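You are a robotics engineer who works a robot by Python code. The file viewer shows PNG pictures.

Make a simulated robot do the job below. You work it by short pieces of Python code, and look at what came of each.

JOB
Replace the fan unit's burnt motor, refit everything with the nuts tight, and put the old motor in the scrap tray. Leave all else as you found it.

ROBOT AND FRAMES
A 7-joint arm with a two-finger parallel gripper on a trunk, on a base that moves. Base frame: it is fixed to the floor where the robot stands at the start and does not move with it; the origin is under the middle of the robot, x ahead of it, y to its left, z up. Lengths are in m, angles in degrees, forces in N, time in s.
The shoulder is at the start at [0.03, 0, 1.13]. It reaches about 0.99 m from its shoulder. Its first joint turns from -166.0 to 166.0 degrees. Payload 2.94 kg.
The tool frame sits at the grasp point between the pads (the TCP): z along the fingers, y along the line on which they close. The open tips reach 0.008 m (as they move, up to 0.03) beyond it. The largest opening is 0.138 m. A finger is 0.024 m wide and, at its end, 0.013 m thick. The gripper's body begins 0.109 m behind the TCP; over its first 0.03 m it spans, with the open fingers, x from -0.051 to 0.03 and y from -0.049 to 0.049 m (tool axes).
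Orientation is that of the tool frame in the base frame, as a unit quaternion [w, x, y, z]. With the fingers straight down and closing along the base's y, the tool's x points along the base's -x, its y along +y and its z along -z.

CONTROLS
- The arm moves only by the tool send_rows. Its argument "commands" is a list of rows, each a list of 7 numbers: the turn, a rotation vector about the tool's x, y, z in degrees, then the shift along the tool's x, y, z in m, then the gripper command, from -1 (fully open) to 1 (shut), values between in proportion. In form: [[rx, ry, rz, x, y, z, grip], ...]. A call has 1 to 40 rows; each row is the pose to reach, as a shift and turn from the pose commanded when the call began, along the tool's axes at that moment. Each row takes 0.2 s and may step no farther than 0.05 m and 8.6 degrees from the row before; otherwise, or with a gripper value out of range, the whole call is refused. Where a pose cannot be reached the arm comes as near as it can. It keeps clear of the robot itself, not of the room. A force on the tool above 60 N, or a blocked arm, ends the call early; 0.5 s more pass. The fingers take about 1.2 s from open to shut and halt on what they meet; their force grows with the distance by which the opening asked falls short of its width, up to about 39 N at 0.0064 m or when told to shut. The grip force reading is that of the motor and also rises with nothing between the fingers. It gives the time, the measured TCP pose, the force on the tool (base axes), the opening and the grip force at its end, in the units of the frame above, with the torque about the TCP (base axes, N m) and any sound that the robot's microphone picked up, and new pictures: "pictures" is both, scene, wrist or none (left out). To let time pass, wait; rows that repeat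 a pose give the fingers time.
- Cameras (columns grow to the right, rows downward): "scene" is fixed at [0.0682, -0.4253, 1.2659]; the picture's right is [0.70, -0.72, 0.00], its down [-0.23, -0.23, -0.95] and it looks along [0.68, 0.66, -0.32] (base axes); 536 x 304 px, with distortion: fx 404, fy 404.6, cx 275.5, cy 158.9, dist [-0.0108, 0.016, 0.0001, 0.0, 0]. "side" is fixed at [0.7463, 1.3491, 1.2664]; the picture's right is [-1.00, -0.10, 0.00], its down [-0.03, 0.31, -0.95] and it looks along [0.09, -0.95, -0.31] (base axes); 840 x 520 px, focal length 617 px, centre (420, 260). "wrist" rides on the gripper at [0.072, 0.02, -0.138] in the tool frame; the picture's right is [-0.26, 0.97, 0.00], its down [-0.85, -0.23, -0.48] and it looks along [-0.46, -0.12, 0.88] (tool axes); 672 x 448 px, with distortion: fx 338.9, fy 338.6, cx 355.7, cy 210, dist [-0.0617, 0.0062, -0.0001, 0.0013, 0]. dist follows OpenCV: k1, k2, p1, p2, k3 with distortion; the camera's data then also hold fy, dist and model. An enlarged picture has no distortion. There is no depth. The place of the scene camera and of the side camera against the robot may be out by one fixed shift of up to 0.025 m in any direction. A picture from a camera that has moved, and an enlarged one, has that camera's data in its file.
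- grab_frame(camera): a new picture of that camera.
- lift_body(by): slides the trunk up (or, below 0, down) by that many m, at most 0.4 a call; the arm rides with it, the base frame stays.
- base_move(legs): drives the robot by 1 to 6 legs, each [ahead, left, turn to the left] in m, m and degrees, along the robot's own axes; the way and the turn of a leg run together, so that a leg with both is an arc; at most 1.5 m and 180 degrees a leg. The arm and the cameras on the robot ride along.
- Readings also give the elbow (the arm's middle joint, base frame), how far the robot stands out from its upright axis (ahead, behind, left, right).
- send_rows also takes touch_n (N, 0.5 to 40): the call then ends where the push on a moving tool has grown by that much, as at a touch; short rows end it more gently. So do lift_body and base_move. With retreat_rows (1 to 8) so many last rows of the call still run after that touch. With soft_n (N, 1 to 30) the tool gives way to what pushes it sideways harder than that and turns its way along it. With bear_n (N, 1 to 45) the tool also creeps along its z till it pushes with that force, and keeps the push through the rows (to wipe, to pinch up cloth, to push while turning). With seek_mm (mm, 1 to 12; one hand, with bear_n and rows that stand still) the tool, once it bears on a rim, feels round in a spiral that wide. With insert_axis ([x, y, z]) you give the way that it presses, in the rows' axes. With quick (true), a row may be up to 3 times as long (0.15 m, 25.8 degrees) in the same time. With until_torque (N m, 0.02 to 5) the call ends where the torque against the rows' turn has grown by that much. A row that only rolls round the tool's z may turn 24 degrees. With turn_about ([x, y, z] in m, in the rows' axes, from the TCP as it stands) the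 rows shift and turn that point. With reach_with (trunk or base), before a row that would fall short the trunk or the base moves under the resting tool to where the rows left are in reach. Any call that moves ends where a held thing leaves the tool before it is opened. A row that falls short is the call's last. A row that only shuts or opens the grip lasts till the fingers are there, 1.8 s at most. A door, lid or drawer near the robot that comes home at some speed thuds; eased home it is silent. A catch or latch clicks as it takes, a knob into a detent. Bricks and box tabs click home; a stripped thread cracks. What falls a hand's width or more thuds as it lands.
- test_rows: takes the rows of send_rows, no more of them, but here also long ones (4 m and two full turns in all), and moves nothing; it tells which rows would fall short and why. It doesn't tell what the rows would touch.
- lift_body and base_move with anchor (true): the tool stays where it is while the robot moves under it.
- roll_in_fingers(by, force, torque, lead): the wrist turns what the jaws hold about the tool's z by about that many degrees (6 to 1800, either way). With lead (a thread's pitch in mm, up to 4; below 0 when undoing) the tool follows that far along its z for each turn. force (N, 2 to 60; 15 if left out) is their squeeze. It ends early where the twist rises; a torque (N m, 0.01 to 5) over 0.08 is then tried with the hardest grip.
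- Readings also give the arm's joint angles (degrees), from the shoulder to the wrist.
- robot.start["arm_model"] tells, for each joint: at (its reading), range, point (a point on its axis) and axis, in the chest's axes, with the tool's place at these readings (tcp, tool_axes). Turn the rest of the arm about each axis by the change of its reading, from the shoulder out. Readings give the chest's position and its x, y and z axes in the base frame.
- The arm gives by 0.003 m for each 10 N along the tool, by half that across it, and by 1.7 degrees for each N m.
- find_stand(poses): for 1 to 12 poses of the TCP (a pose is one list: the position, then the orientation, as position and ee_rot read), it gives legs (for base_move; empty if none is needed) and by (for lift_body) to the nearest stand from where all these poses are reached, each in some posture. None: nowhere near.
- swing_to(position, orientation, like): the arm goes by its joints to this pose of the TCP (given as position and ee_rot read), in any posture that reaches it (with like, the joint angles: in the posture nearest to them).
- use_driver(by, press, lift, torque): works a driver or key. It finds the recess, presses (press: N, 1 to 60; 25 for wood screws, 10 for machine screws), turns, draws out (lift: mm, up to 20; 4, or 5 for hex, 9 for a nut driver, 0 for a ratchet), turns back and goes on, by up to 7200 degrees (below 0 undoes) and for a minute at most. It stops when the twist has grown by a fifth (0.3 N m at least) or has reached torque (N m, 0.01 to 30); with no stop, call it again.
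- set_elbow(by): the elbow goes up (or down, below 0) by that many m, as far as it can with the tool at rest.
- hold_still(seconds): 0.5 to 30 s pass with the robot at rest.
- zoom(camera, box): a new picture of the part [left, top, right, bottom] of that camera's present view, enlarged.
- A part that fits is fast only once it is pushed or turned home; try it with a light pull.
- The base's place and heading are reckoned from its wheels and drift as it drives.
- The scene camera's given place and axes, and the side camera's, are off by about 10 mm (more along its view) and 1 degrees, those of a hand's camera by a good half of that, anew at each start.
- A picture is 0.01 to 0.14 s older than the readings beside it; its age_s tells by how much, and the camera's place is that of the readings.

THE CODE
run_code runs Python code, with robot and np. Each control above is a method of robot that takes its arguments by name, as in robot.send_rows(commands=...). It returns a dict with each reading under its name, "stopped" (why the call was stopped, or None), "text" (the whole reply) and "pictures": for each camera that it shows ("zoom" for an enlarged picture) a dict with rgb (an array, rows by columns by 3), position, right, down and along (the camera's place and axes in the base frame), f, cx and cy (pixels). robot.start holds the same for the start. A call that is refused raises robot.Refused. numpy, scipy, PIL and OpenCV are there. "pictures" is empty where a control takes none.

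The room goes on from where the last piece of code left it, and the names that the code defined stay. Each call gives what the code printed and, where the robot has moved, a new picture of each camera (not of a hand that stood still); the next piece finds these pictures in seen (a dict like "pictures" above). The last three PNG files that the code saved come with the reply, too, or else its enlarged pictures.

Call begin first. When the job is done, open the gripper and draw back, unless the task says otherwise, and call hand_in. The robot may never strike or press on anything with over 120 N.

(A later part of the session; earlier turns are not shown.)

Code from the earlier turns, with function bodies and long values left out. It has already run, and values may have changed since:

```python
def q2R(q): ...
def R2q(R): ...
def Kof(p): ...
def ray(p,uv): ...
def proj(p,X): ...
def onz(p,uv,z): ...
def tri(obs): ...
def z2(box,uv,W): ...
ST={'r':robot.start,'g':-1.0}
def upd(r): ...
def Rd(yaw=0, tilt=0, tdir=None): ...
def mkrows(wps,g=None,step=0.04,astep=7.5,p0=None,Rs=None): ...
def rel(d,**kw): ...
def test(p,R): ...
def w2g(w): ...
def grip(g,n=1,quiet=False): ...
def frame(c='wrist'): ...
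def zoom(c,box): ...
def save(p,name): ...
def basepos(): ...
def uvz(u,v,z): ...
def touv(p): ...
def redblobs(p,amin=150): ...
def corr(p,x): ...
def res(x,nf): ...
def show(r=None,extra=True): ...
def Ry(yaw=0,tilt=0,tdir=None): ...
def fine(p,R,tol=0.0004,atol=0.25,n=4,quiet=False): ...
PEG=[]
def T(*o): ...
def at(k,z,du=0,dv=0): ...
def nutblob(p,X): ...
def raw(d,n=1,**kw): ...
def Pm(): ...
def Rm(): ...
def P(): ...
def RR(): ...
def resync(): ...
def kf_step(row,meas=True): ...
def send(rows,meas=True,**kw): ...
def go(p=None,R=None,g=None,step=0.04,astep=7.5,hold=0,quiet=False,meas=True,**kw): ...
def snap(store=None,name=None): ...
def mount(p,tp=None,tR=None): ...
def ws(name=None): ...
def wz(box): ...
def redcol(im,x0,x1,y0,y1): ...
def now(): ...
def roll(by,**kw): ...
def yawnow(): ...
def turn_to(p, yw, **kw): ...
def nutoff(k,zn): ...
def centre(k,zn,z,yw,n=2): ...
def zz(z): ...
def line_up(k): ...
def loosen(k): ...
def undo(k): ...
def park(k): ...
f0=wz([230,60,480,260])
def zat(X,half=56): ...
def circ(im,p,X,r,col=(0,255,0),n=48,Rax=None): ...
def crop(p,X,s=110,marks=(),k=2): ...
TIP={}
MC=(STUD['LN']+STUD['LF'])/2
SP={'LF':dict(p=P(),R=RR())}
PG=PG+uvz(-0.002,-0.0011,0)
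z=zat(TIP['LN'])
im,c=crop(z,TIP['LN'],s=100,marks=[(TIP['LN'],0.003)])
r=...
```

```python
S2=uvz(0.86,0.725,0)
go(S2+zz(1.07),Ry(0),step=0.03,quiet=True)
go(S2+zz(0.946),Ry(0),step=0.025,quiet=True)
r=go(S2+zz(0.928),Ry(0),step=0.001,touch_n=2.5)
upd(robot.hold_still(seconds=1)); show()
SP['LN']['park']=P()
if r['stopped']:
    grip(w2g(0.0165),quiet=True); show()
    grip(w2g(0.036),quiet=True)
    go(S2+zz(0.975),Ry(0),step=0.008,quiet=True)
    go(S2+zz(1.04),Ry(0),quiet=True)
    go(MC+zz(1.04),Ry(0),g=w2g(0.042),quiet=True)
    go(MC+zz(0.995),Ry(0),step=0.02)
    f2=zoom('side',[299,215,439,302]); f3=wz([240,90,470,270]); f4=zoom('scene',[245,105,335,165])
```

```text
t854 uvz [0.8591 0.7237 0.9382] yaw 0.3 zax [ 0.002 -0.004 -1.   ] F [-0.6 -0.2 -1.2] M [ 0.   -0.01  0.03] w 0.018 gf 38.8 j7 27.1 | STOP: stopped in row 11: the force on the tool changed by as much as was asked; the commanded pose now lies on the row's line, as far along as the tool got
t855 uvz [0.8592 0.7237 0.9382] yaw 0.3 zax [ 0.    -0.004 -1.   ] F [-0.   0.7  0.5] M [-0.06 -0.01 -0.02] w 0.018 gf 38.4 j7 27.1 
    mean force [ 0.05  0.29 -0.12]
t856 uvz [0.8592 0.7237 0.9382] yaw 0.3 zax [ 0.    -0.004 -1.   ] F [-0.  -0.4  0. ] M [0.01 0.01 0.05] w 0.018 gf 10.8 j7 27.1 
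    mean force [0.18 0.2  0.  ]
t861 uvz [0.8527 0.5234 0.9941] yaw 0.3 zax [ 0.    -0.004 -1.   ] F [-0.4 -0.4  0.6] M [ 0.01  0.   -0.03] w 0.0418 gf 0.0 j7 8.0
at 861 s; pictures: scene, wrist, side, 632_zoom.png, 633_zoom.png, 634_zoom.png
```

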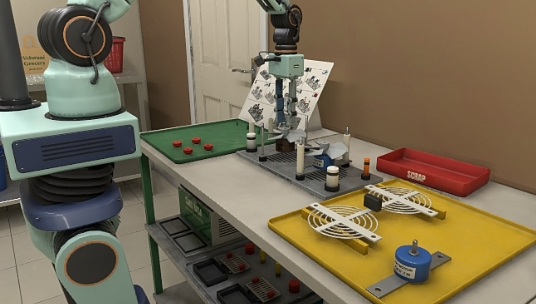

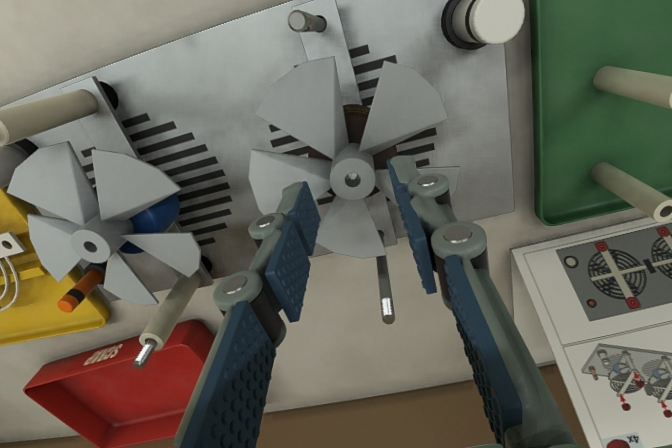

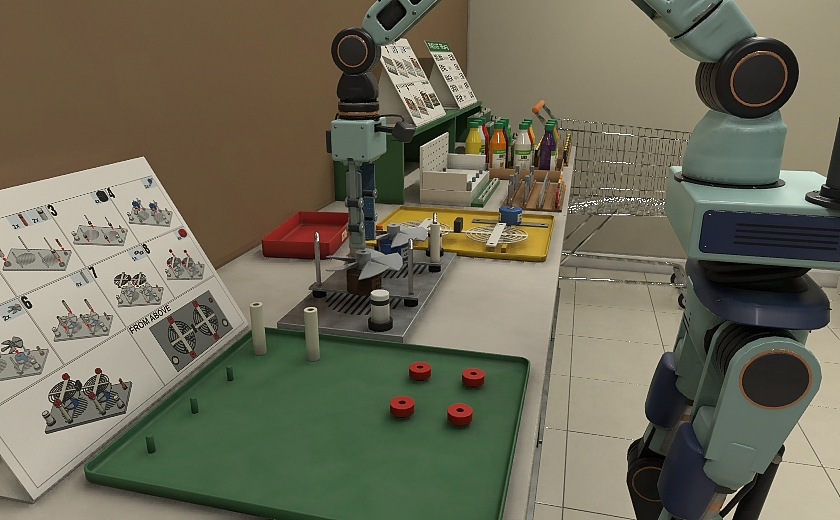

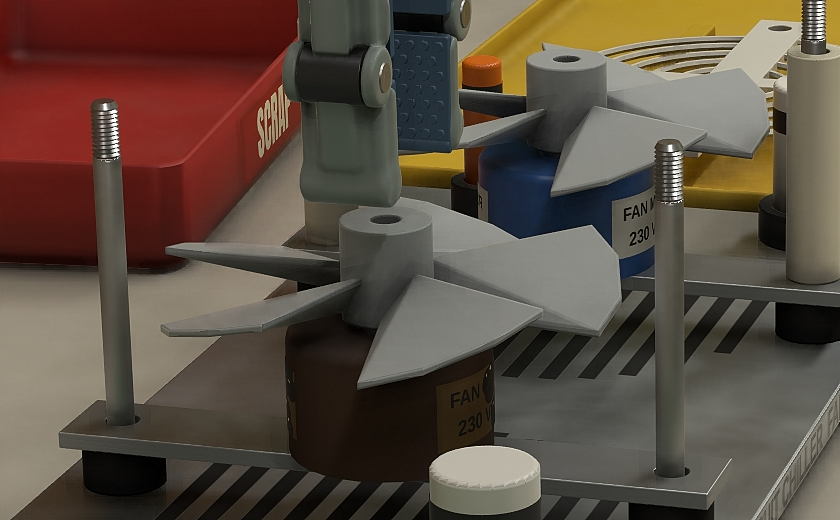

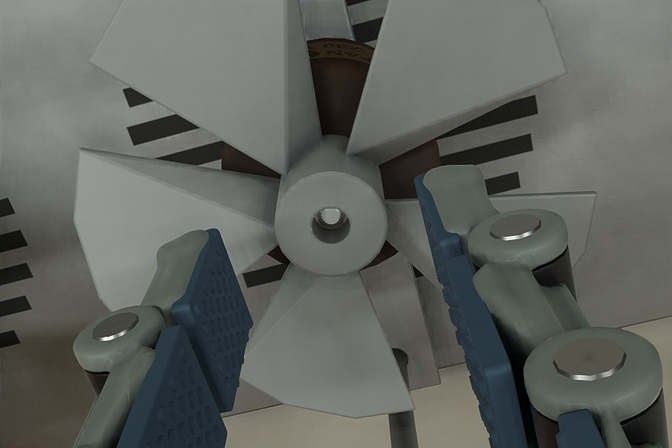

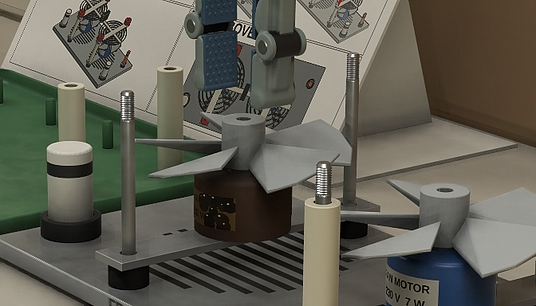

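```python
print(touv(onz(f3,(331,223),0.952)))
print('blade tips',T((f0,(140,160)),(f3,(79,150))),T((f0,(527,190)),(f3,(596,192))),T((f0,(150,92)),(f3,(90,63))))
HUB=TIP['H'].copy(); HUB[2]=0
go(HUB+zz(0.990),Ry(0),g=w2g(0.035),quiet=True,hold=2)
r=go(HUB+zz(0.9725),Ry(0),step=0.0015,touch_n=2.5)
f4=zoom('scene',[245,105,335,165]); f5=wz([270,120,430,240])
```

```text
[0.8522 0.5228 0.952 ]
blade tips (array([0.8257, 0.4661, 0.9313]), [0.1, 0.1]) (array([0.8638, 0.5841, 0.9455]), [0.0, 0.0]) (array([0.806 , 0.4789, 0.9371]), [0.2, 0.2])
t865 uvz [0.8518 0.5219 0.973 ] yaw 0.3 zax [ 0.    -0.002 -1.   ] F [0.1 0.  0. ] M [-0.02  0.04  0.01] w 0.0344 gf 0.1 j7 8.0
at 865 s; pictures: scene, wrist, side, 638_zoom.png, 639_zoom.png
```

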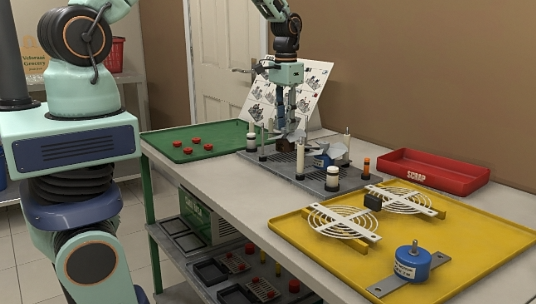

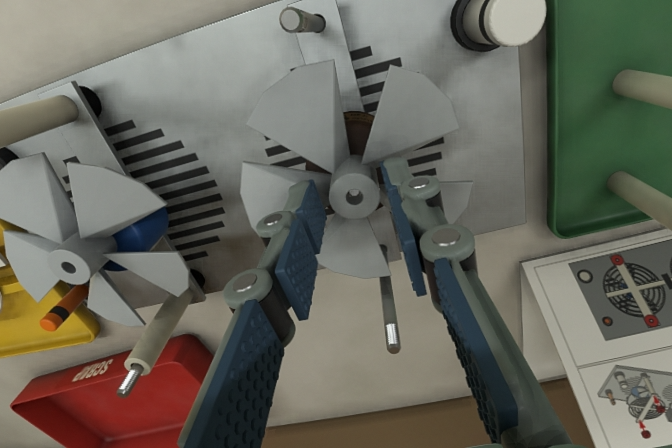

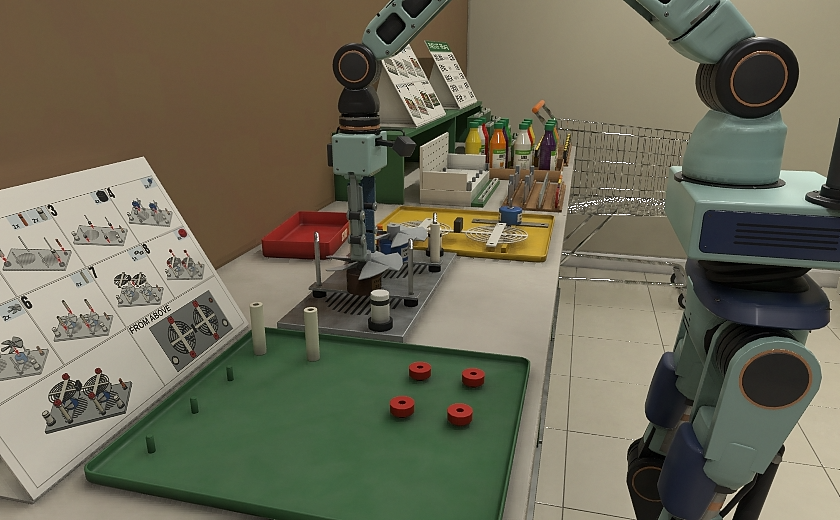

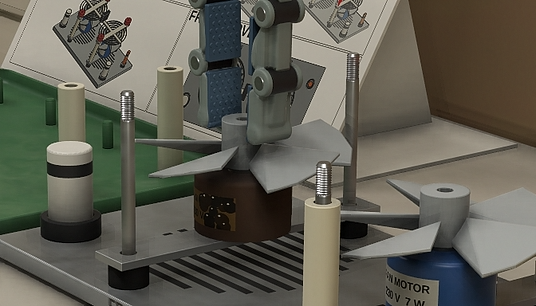

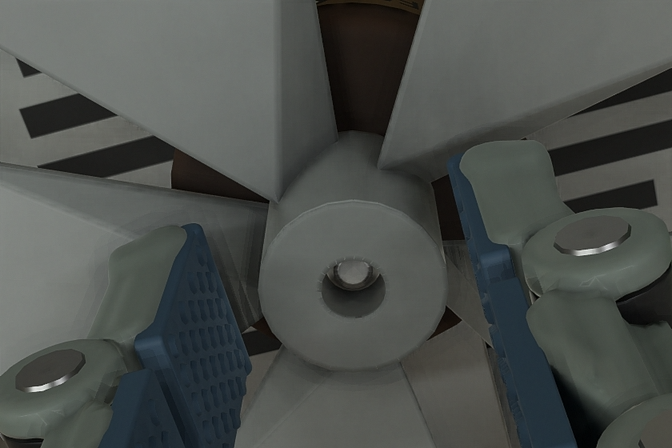

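```python
grip(1.0); FAN=dict(p=P(),R=RR()); f6=wz([270,120,430,240])
for i in range(4):
    r=rel([0,0,0.002],step=0.001,hold=3,meas=False)
f7=zoom('side',[299,215,439,302])
```

```text
t865 uvz [0.852  0.5221 0.9731] yaw 0.3 zax [ 0.    -0.002 -1.   ] F [0.1 1.1 0.5] M [0.03 0.02 0.  ] w 0.0262 gf 38.8 j7 8.0 
    mean force [0.12 0.5  0.16]
t867 uvz [0.8531 0.521  0.9735] yaw 0.3 zax [ 0.    -0.002 -1.   ] F [0.6 0.7 0.2] M [ 0.   -0.02  0.01] w 0.0262 gf 38.7 j7 8.0 
    mean force [ 0.01  0.61 -0.35]
t868 uvz [0.8524 0.5222 0.9759] yaw 0.3 zax [ 0.    -0.002 -1.   ] F [-0.1 -0.6 -0.3] M [ 0.03  0.   -0.02] w 0.0262 gf 38.7 j7 8.0 
    mean force [ 0.15  0.22 -0.13]
t869 uvz [0.8527 0.5219 0.9788] yaw 0.3 zax [ 0.    -0.002 -1.   ] F [0.6 1.4 0.1] M [0.02 0.   0.  ] w 0.0262 gf 39.1 j7 8.0 
    mean force [ 0.18  0.23 -0.28]
t871 uvz [0.8525 0.5218 0.9798] yaw 0.3 zax [ 0.    -0.002 -1.   ] F [-0.8  0.2  0. ] M [ 0.01 -0.01 -0.02] w 0.0262 gf 38.4 j7 8.0 
    mean force [-0.08  0.09 -0.61]
at 871 s; pictures: scene, wrist, side, 642_zoom.png, 647_zoom.png
```

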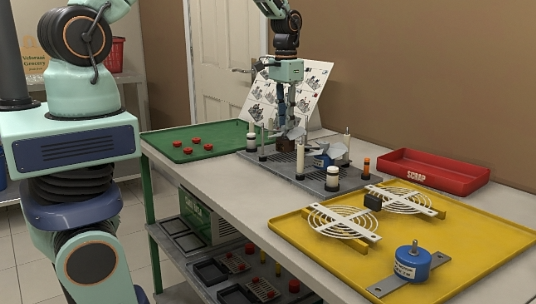

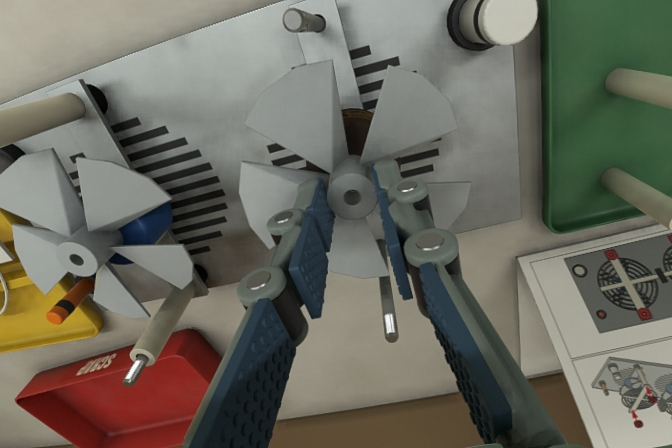

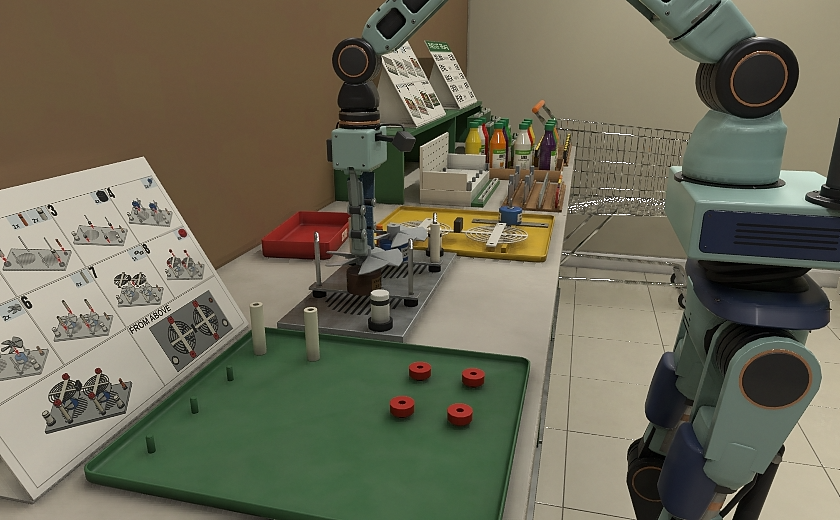

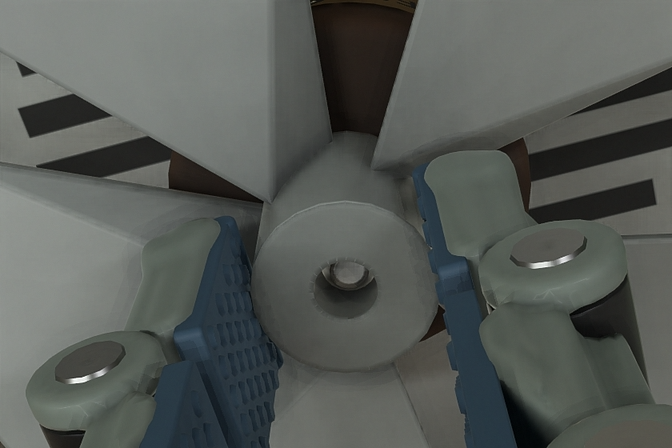

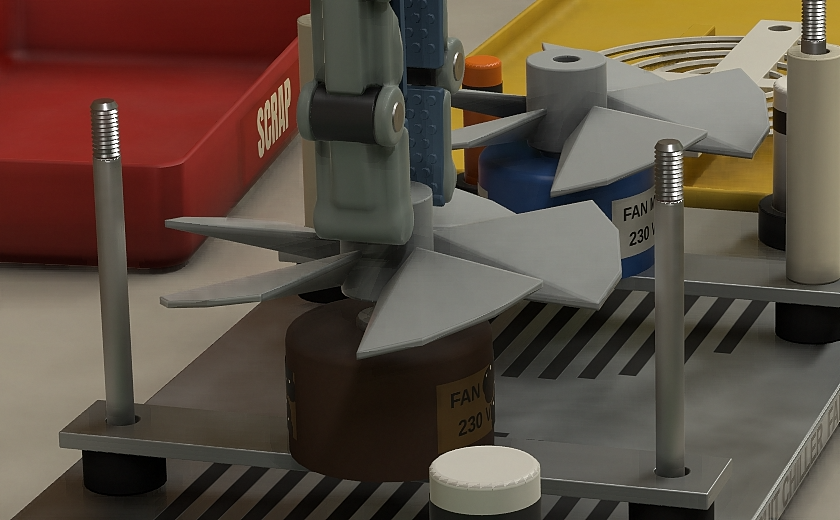

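```python
r=go(HUB+zz(1.01),Ry(0),step=0.004,touch_n=4)
f8=zoom('side',[299,200,439,287]); 
go(HUB+zz(1.065),Ry(0),step=0.015,quiet=True)
FP=uvz(0.81,0.84,0)
go(FP+zz(1.06),Ry(0),step=0.025,quiet=True)
go(FP+zz(0.925),Ry(0),step=0.02,touch_n=4)
r=go(FP+zz(0.895),Ry(0),step=0.001,touch_n=2.5)
f9=zoom('side',[240,340,400,440])
```

```text
t873 uvz [0.8515 0.5213 1.009 ] yaw 0.3 zax [ 0.    -0.002 -1.   ] F [ 0.6  0.2 -0.4] M [0.   0.05 0.  ] w 0.0262 gf 38.3 j7 7.9 
t883 uvz [0.8103 0.8397 0.9241] yaw 0.3 zax [ 0.    -0.004 -1.   ] F [ 0.9 -1.  -0.6] M [ 0.02 -0.01  0.01] w 0.0262 gf 39.1 j7 38.6 
t888 uvz [0.8105 0.8392 0.903 ] yaw 0.3 zax [ 0.    -0.002 -1.   ] F [0.8 0.3 0.8] M [ 0.01  0.   -0.04] w 0.0262 gf 38.4 j7 38.7 | STOP: stopped in row 25: the force on the tool changed by as much as was asked; the commanded pose now lies on the row's line, as far along as the tool got
at 888 s; pictures: scene, wrist, side, 650_zoom.png, 655_zoom.png
```

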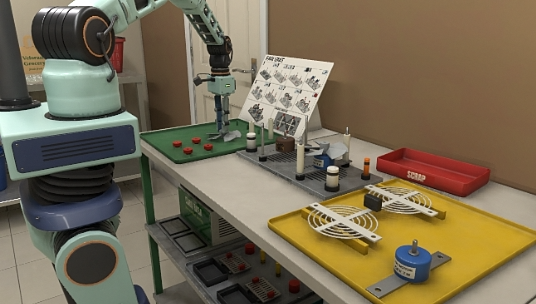

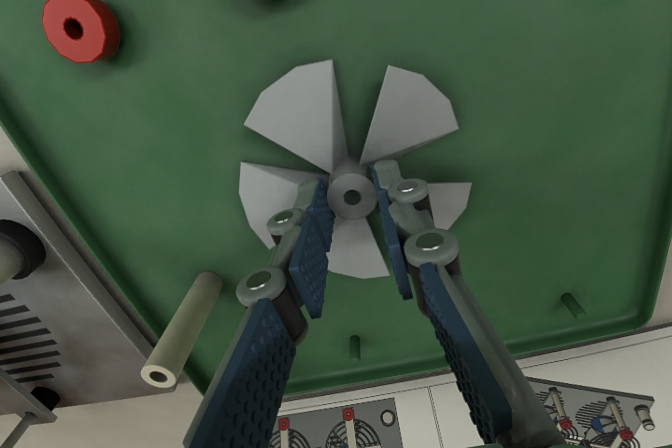

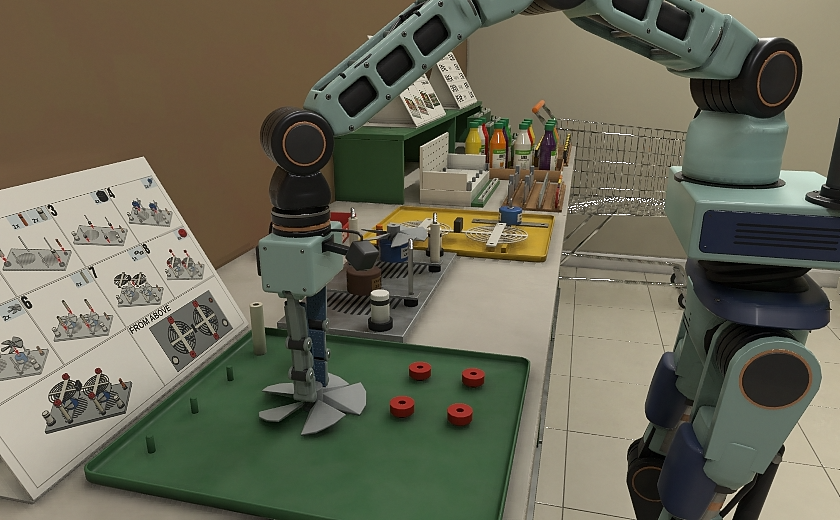

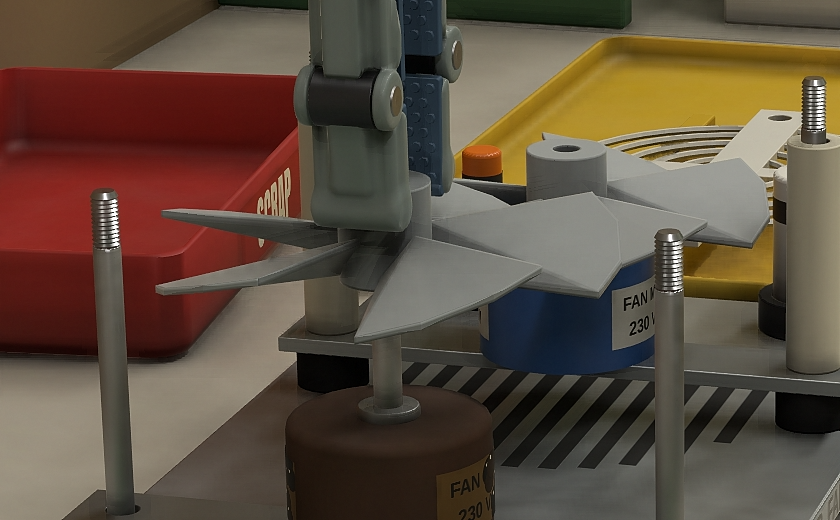

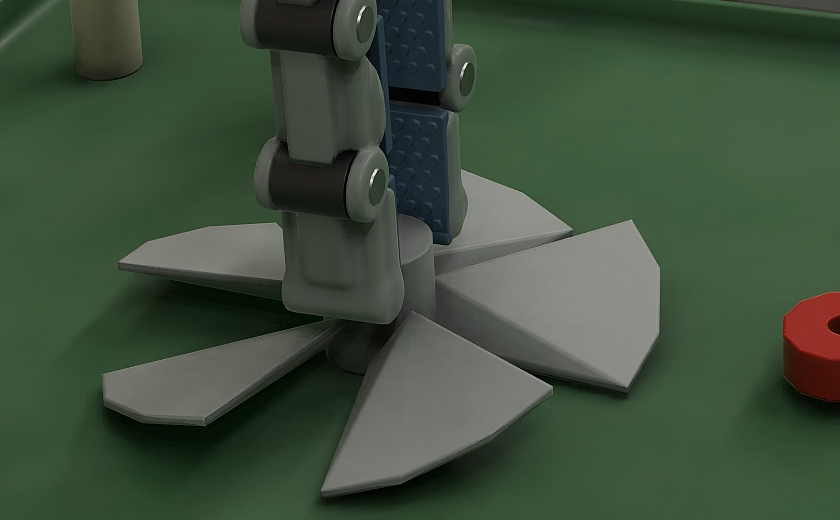

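```python
FAN['park']=P()
grip(w2g(0.025),quiet=True); grip(w2g(0.042),quiet=True)
fp1=wz([270,120,430,240])
go(FP+zz(0.94),Ry(0),step=0.008,quiet=True)
fp2=wz([230,50,480,270])
go(FP+zz(1.04),Ry(0),quiet=True)
go(MC+zz(1.04),Ry(0),g=w2g(0.076),quiet=True)
mo0=ws('mo0.png')
go(MC+zz(0.97),Ry(0),step=0.02,quiet=True)
r=go(MC+zz(0.925),Ry(0),step=0.004,touch_n=4)
mo1=ws(); mo2=zoom('scene',[245,105,335,165]); save(mo2,'mo2.png'); save(fp2,'fp2.png')
```

```text
t899 uvz [0.8519 0.5227 0.9215] yaw -0.2 zax [ 0.  0. -1.] F [ 0.9 -0.1  0.4] M [ 0.   -0.01 -0.01] w 0.0758 gf 0.0 j7 8.5
at 899 s; pictures: scene, wrist, side, mo0.png, mo2.png, fp2.png
```

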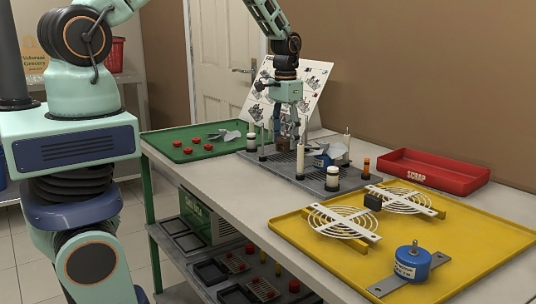

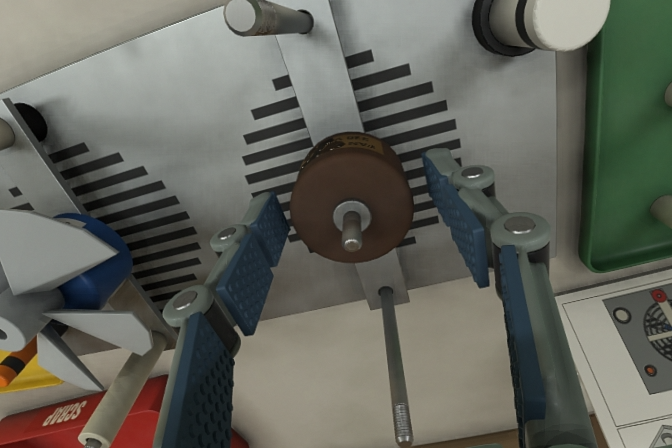

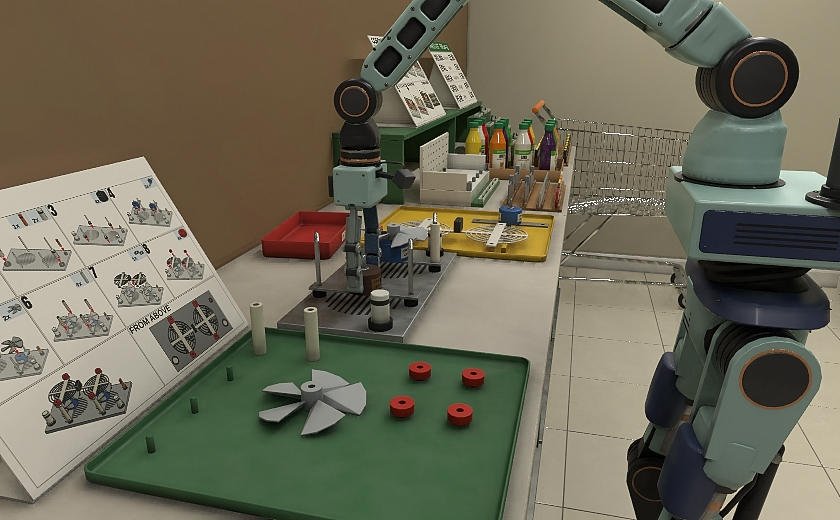

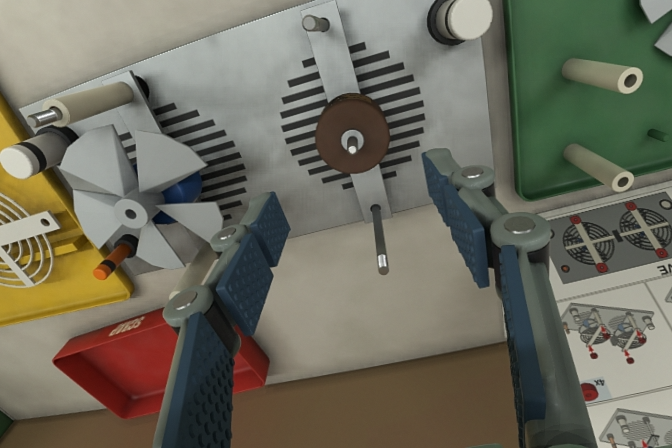

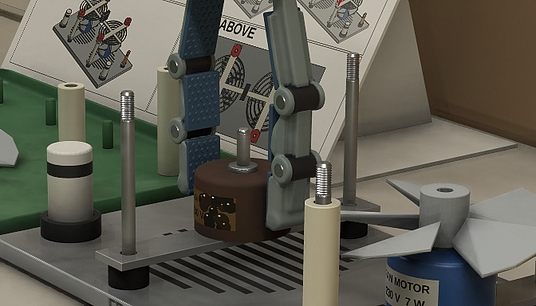

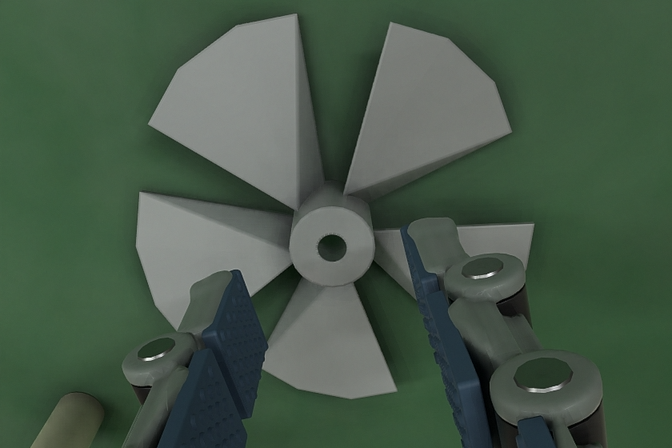

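```python
print(touv(P()),touv(Pm()))
grip(1.0); MOT=dict(p=P(),R=RR()); mo3=ws()
for i in range(4):
    r=rel([0,0,0.0275],step=0.004,touch_n=8,hold=2)
    if r['stopped']: break
mo4=ws(); mo5=zoom('side',[289,180,449,280])
```

```text
[0.8524 0.5226 0.9239] [0.8518 0.5227 0.9219]
t900 uvz [0.8522 0.5215 0.9235] yaw -0.2 zax [-0.006  0.002 -1.   ] F [-0.7  0.4 -1.2] M [-0.04 -0.08  0.03] w 0.0569 gf 38.0 j7 8.1 
    mean force [-0.05 -0.01  0.05]
t903 uvz [0.8523 0.5224 0.9502] yaw -0.3 zax [-0.006  0.002 -1.   ] F [ 0.   0.6 -3.8] M [-0.   -0.04 -0.01] w 0.0569 gf 38.7 j7 8.1 
    mean force [-0.25  0.23 -4.24]
t905 uvz [0.8534 0.5222 0.9781] yaw -0.2 zax [-0.006  0.002 -1.   ] F [ 0.5  0.7 -4.9] M [ 0.   -0.01  0.01] w 0.0569 gf 37.8 j7 8.1 
    mean force [ 0.21  0.14 -4.69]
t907 uvz [0.8546 0.5228 1.0066] yaw -0.2 zax [-0.006  0.002 -1.   ] F [-0.5 -0.3 -4.3] M [-0.    0.02 -0.03] w 0.0569 gf 38.3 j7 8.1 
    mean force [ 0.06  0.12 -4.42]
t909 uvz [0.8532 0.5227 1.0324] yaw -0.2 zax [-0.006  0.002 -1.   ] F [ 0.1  0.4 -4.3] M [0.04 0.01 0.  ] w 0.0569 gf 38.6 j7 8.1 
    mean force [-0.56  0.46 -3.92]
at 909 s; pictures: scene, wrist, side, 681_zoom.png
```

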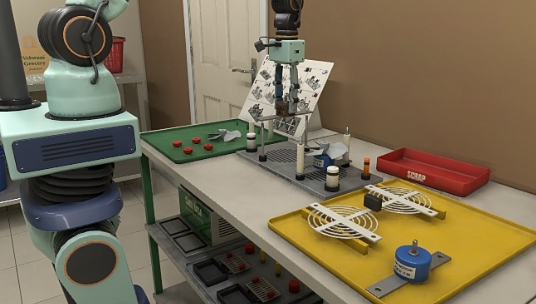

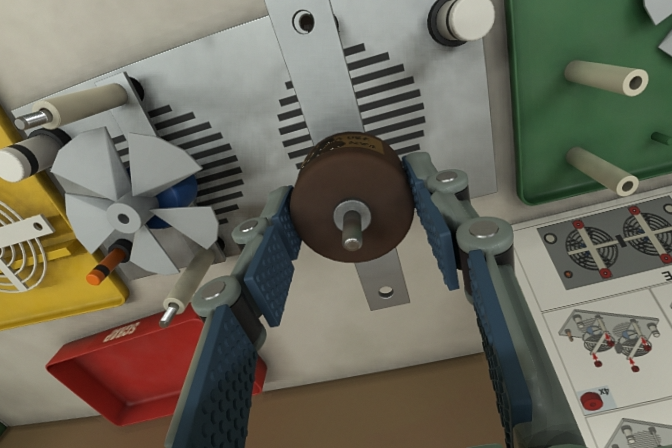

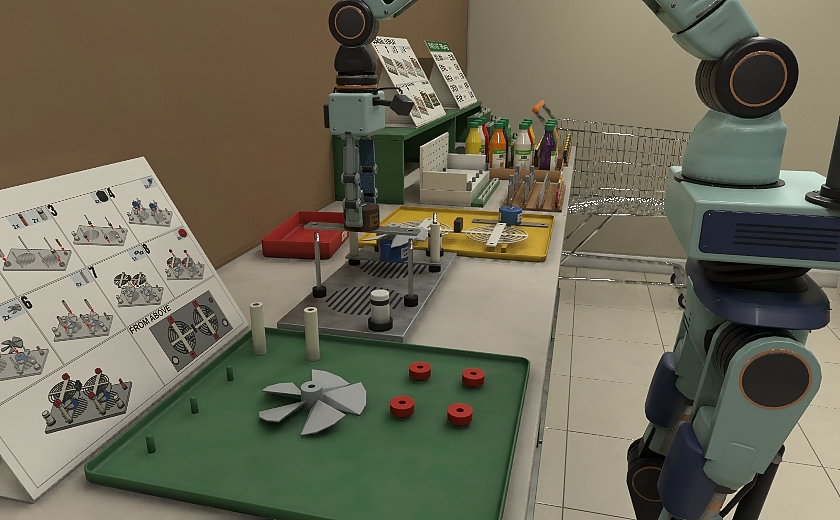

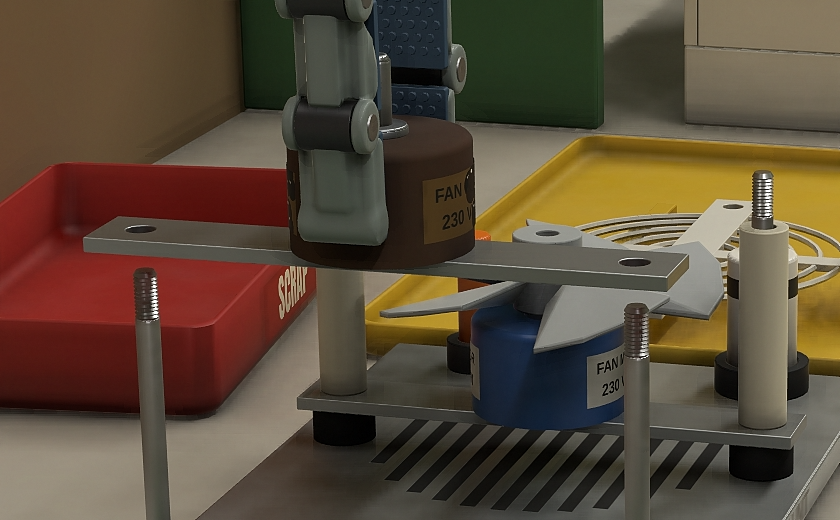

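```python
REFM=dict(p=P(),R=RR(),n=wz([250,0,362,75]),f=wz([330,255,442,330]),s=zoom('side',[289,180,449,280]),c=zoom('scene',[240,85,330,145]))
go(MC+zz(1.06),None,step=0.015,quiet=True)
def testw(wps):
    rows=mkrows(wps,step=0.2,astep=40); return robot.test_rows(commands=rows)['text']
for (u,v,hd) in [(0.66,0.45,0),(0.655,0.53,-30),(0.655,0.36,0),(0.655,0.53,0)]:
    c=uvz(u,v,0.885)
    print((u,v,hd),testw([(c+zz(0.15),Ry(-90+hd)),(c+zz(0.15),Ry(-179+hd)),(c+zz(0.1),Ry(-180+hd,35,hd)),(c,Ry(-180+hd,35,hd)),(c+zz(0.18),Ry(-180+hd,35,hd)),(uvz(0.95,0.19,1.06),Ry(-180,35,0)),(uvz(1.065,0.19,0.98),Ry(-180,35,0)),(uvz(1.065,0.19,0.885),Ry(-180,35,0))]))
```

```text
(0.66, 0.45, 0) would fall short: row 7, 8, 9, 10 (row 7: joint 4 at its end (1 is at the shoulder); short by 0.021 m and 21.0 degrees; another posture of the arm reaches the last pose; with reach_with the robot looks for a place from which the rows are in reach)
(0.655, 0.53, -30) every row is in reach
(0.655, 0.36, 0) would fall short: row 7, 8, 9 (row 7: joint 4 at its end (1 is at the shoulder); short by 0.018 m and 19.0 degrees; another posture of the arm reaches the last pose; with reach_with the robot looks for a place from which the rows are in reach)
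(0.655, 0.53, 0) would fall short: row 7, 8, 9, 10 (row 7: joint 4 at its end (1 is at the shoulder); short by 0.019 m and 20.0 degrees; another posture of the arm reaches the last pose; with reach_with the robot looks for a place from which the rows are in reach)
at 910 s; pictures: scene, wrist, side, 684_zoom.png, 685_zoom.png, 686_zoom.png
```

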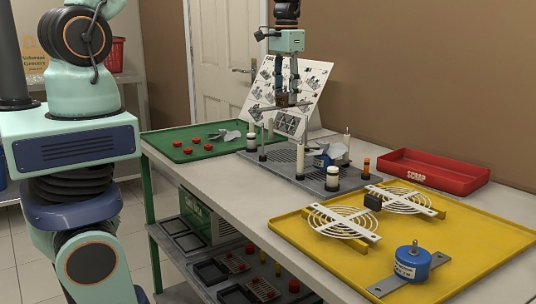

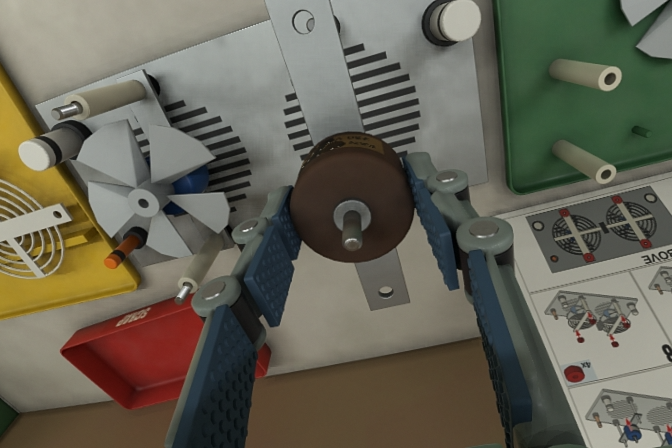

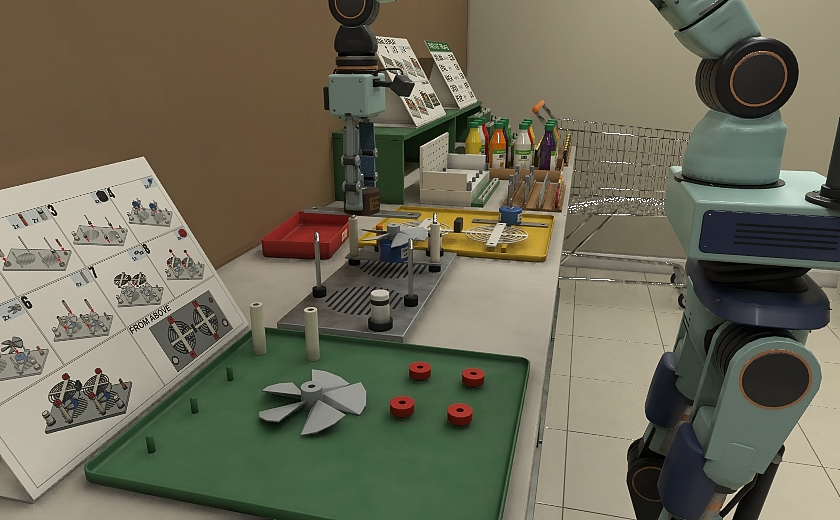

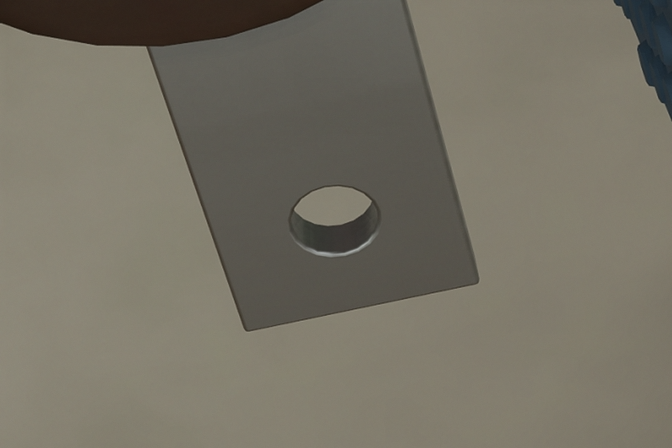

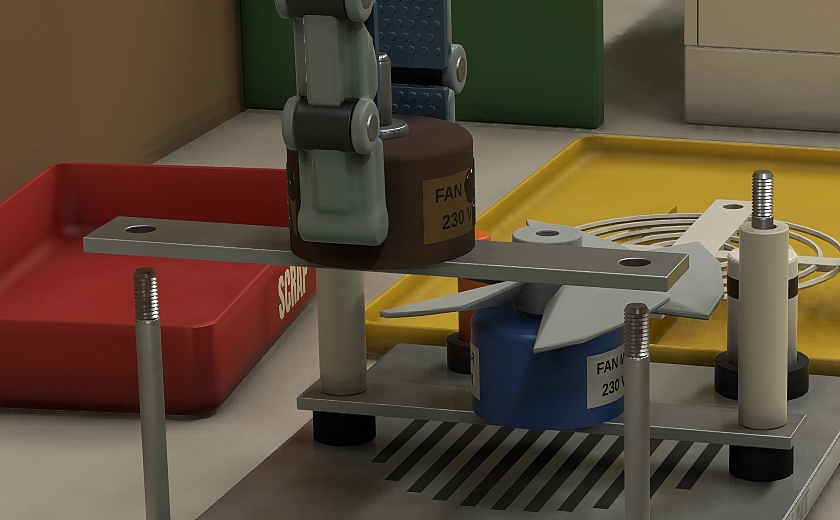

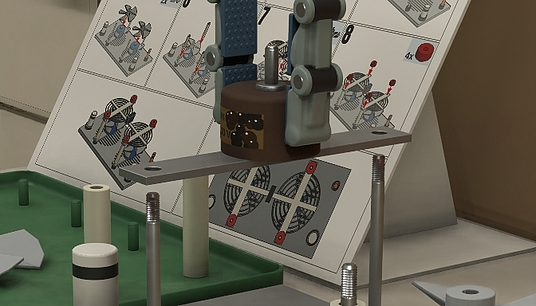

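```python
hd=-38; OM=uvz(0.65,0.54,0); c=OM+zz(0.885)
print(testw([(c+zz(0.15),Ry(-90+hd)),(c+zz(0.15),Ry(-179+hd)),(c+zz(0.1),Ry(-180+hd,35,hd)),(c,Ry(-180+hd,35,hd)),(c+zz(0.18),Ry(-180+hd,35,hd)),(uvz(0.95,0.19,1.06),Ry(-180,35,0)),(uvz(1.065,0.19,0.98),Ry(-180,35,0)),(uvz(1.065,0.19,0.885),Ry(-180,35,0))]))
go(uvz(0.70,0.53,1.06),Ry(-60),step=0.02,astep=5,quiet=True)
go(OM+zz(1.05),Ry(-90+hd),step=0.02,astep=5,quiet=True)
go(OM+zz(0.905),Ry(-90+hd),step=0.02,touch_n=6)
r=go(OM+zz(0.882),Ry(-90+hd),step=0.001,touch_n=5)
upd(robot.hold_still(seconds=1)); show()
```

```text
every row is in reach
t922 uvz [0.6488 0.5409 0.9052] yaw -127.8 zax [ 0.001  0.003 -1.   ] F [-0.3 -0.  -4.9] M [ 0.    0.   -0.02] w 0.0569 gf 38.4 j7 119.9 
t926 uvz [0.6505 0.5403 0.8954] yaw -127.8 zax [ 0.001  0.003 -1.   ] F [-0.2  0.1 -2.4] M [-0.01  0.07  0.02] w 0.0569 gf 38.4 j7 119.1 | STOP: stopped in row 15: the force on the tool changed by as much as was asked; the commanded pose now lies on the row's line, as far along as the tool got
t927 uvz [0.6505 0.5403 0.8954] yaw -127.8 zax [ 0.001  0.003 -1.   ] F [-0.9  0.3 -3. ] M [0.01 0.01 0.04] w 0.0569 gf 38.5 j7 119.1 
    mean force [-0.16  0.03 -3.  ]
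at 927 s; pictures: scene, wrist, side
```

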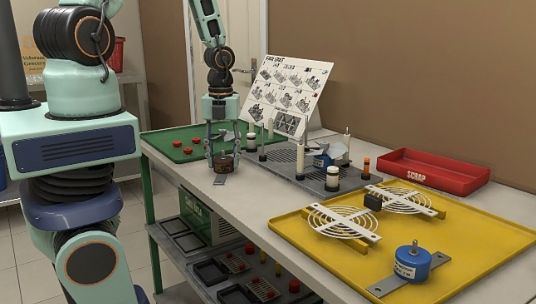

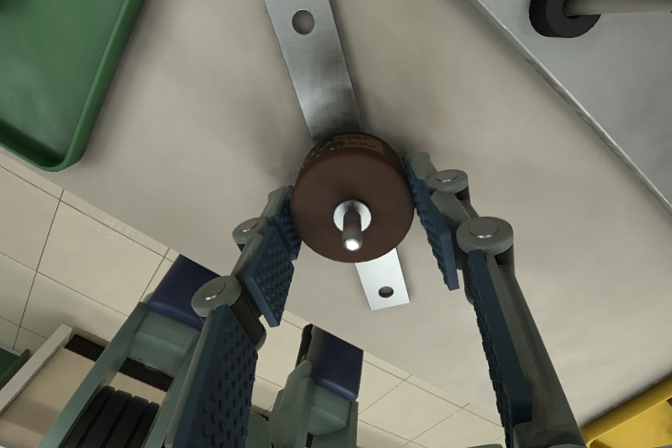

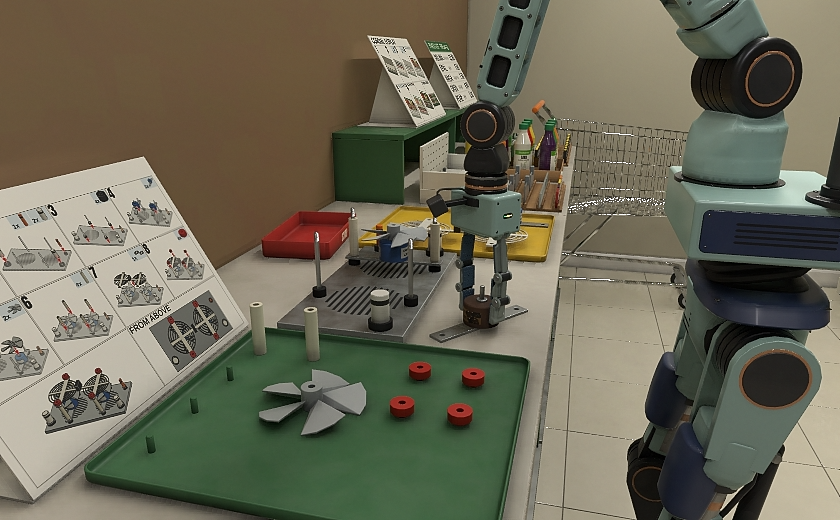

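```python
r=rel([0,0,-0.001],hold=3,meas=False)
if r['mean force'][2]<-1.5: r=rel([0,0,-0.001],hold=3,meas=False)
om0=zoom('side',[412,265,552,352])
```

```text
t928 uvz [0.6503 0.5398 0.8954] yaw -127.8 zax [ 0.001  0.003 -1.   ] F [-0.2  0.3  0.7] M [ 0.03  0.08 -0.03] w 0.0569 gf 38.5 j7 119.0 
    mean force [ 0.54  0.88 -0.44]
at 928 s; pictures: scene, wrist, side, 701_zoom.png
```

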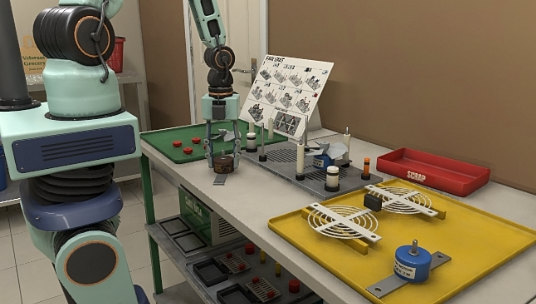

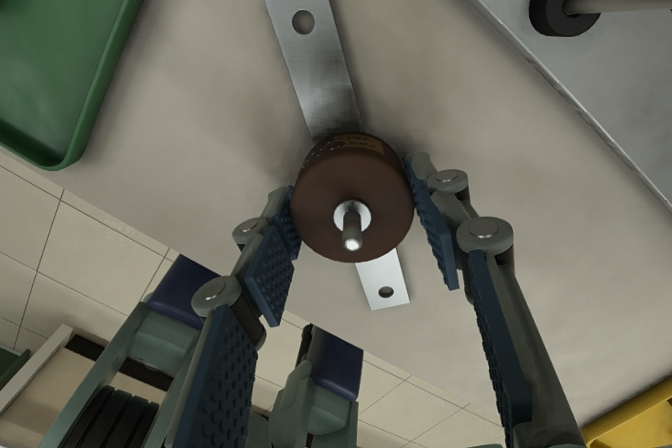

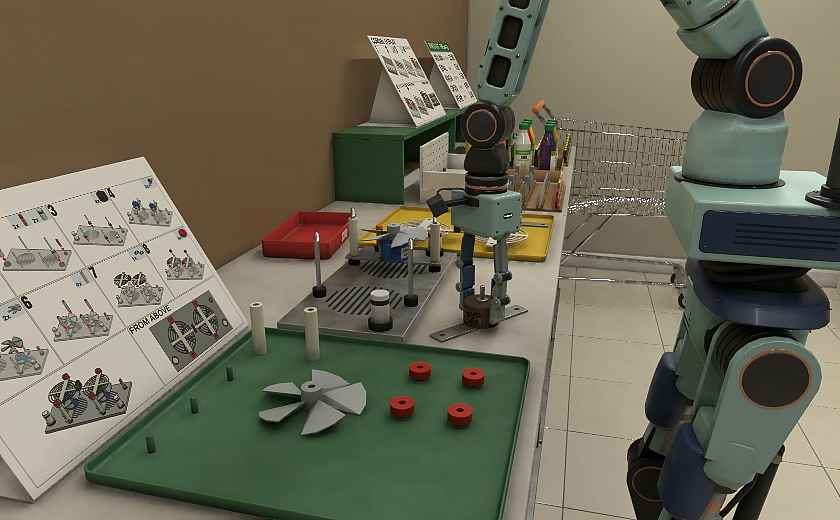

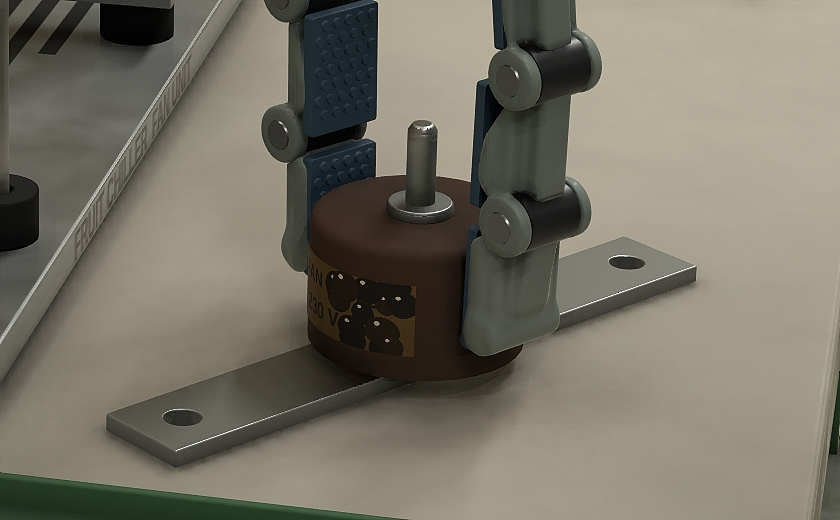

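```python
grip(w2g(0.078),quiet=True); resync()
go(OM+zz(0.96),Ry(-90+hd),step=0.015,quiet=True)
go(OM+zz(1.0),Ry(-180+hd),quiet=True); show()
Rt=Ry(-180+hd,35,hd); za=Rt[:,2]
GT=OM+zz(0.877)-0.017*za
go(GT+zz(0.09),Rt,astep=5); print(ST['r']['joint angles'])
go(GT+zz(0.04),Rt,step=0.01,touch_n=5)
om1=zoom('side',[412,250,572,350])
```

```text
t934 uvz [0.65   0.5407 0.9998] yaw 142.1 zax [ 0.  0. -1.] F [-0.2  0.1 -1.2] M [-0.03 -0.01 -0.03] w 0.0777 gf 0.0 j7 172.4 
  !! off the command by [ 3.7 -2.6 10.7] [  0.1 -19.6  -0.7]
t935 uvz [0.646  0.5434 0.9916] yaw 142.7 zax [ 0.21  -0.164 -0.964] F [0.1 0.4 0. ] M [0.04 0.02 0.01] w 0.0777 gf 0.2 j7 172.3 
    out of reach, approached as far as the arm can row 5 (row 5: joint 7 at its end (1 is at the shoulder); short by 0.003 m and 7.0 degrees)
[-92.3, 93.5, -97.2, 137.3, 89.0, 82.1, 172.3]
  !! off the command by [ 0.2 -0.5 48.4] [  0.3 -19.5  -1. ]
t936 uvz [0.6425 0.5455 0.9793] yaw 143.1 zax [ 0.212 -0.162 -0.964] F [ 0.  -0.1  0. ] M [ 0.03 -0.01  0.  ] w 0.0777 gf 0.2 j7 172.3 
    out of reach, approached as far as the arm can row 2 (row 2: joint 7 at its end (1 is at the shoulder); short by 0.008 m and 1.0 degrees)
at 936 s; pictures: scene, wrist, side, 708_zoom.png
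```

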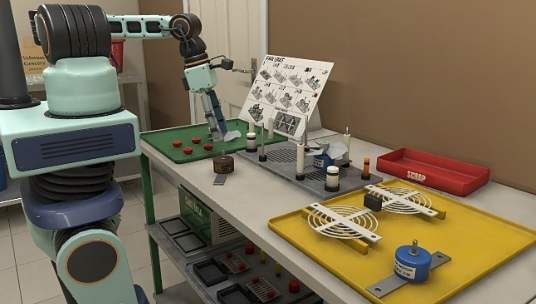

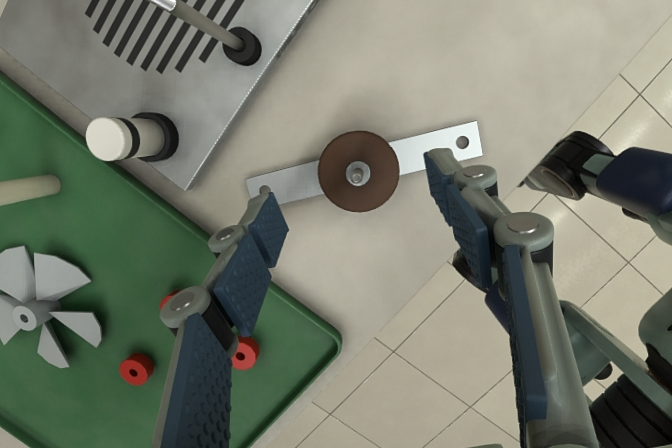

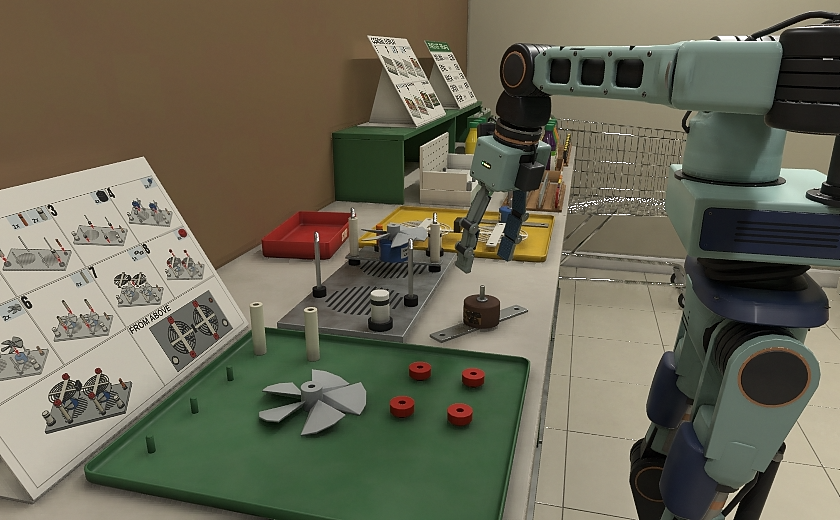

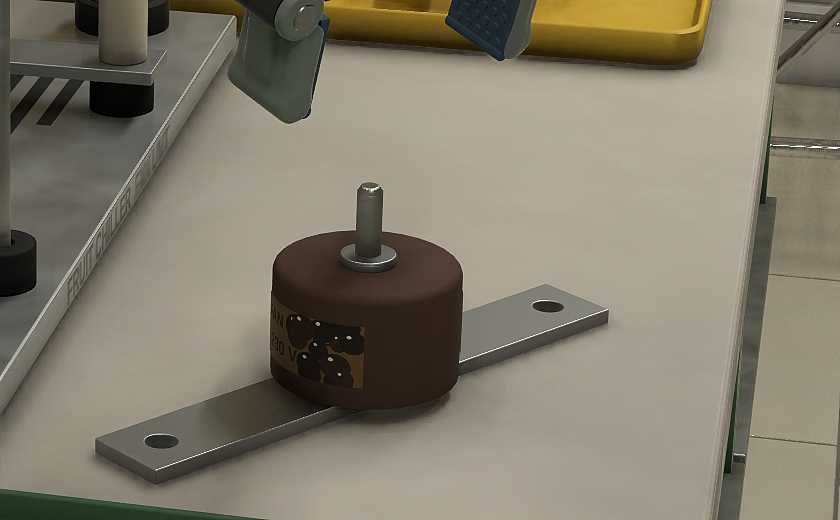

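```python
_send=send
def send(rows,meas=True,**kw):
    r=_send(rows,meas=meas,**kw)
    short=[k for k in r if k.startswith('out of reach')]
    if short:
        resync(); r['stopped']=r['stopped'] or ('SHORT '+str(r[short[0]]))
    return r
resync()
go(uvz(0.65,0.54,1.02),Ry(-200),astep=5); print(ST['r']['joint angles'])
go(uvz(0.66,0.54,1.02),Ry(-128),astep=5); print(ST['r']['joint angles'])
go(uvz(0.66,0.54,1.02),Ry(-38),astep=5); print(ST['r']['joint angles'],ST['r']['elbow'])
```

```text
t938 uvz [0.6509 0.5402 1.0215] yaw 160.0 zax [-0.002  0.    -1.   ] F [ 0.4 -0.4  0.2] M [-0.01  0.01 -0.04] w 0.0777 gf 0.1 j7 149.9 
[-78.9, 78.2, -94.6, 128.9, 77.9, 86.3, 149.9]
t941 uvz [0.6595 0.5394 1.0192] yaw -127.9 zax [-0.003  0.005 -1.   ] F [-0.9 -0.  -0.1] M [-0.01  0.01 -0.01] w 0.0777 gf 0.1 j7 79.8 
[-77.9, 71.3, -90.8, 127.2, 74.5, 79.8, 79.8]
t945 uvz [0.6603 0.5416 1.0188] yaw -38.0 zax [-0.004 -0.001 -1.   ] F [-0.6  0.8  0.5] M [ 0.01 -0.02  0.  ] w 0.0777 gf 0.1 j7 -6.2 
[-77.6, 61.0, -84.8, 127.1, 68.4, 69.3, -6.2] [0.5094, 0.6827, 1.4052]
at 945 s; pictures: scene, wrist, side
```

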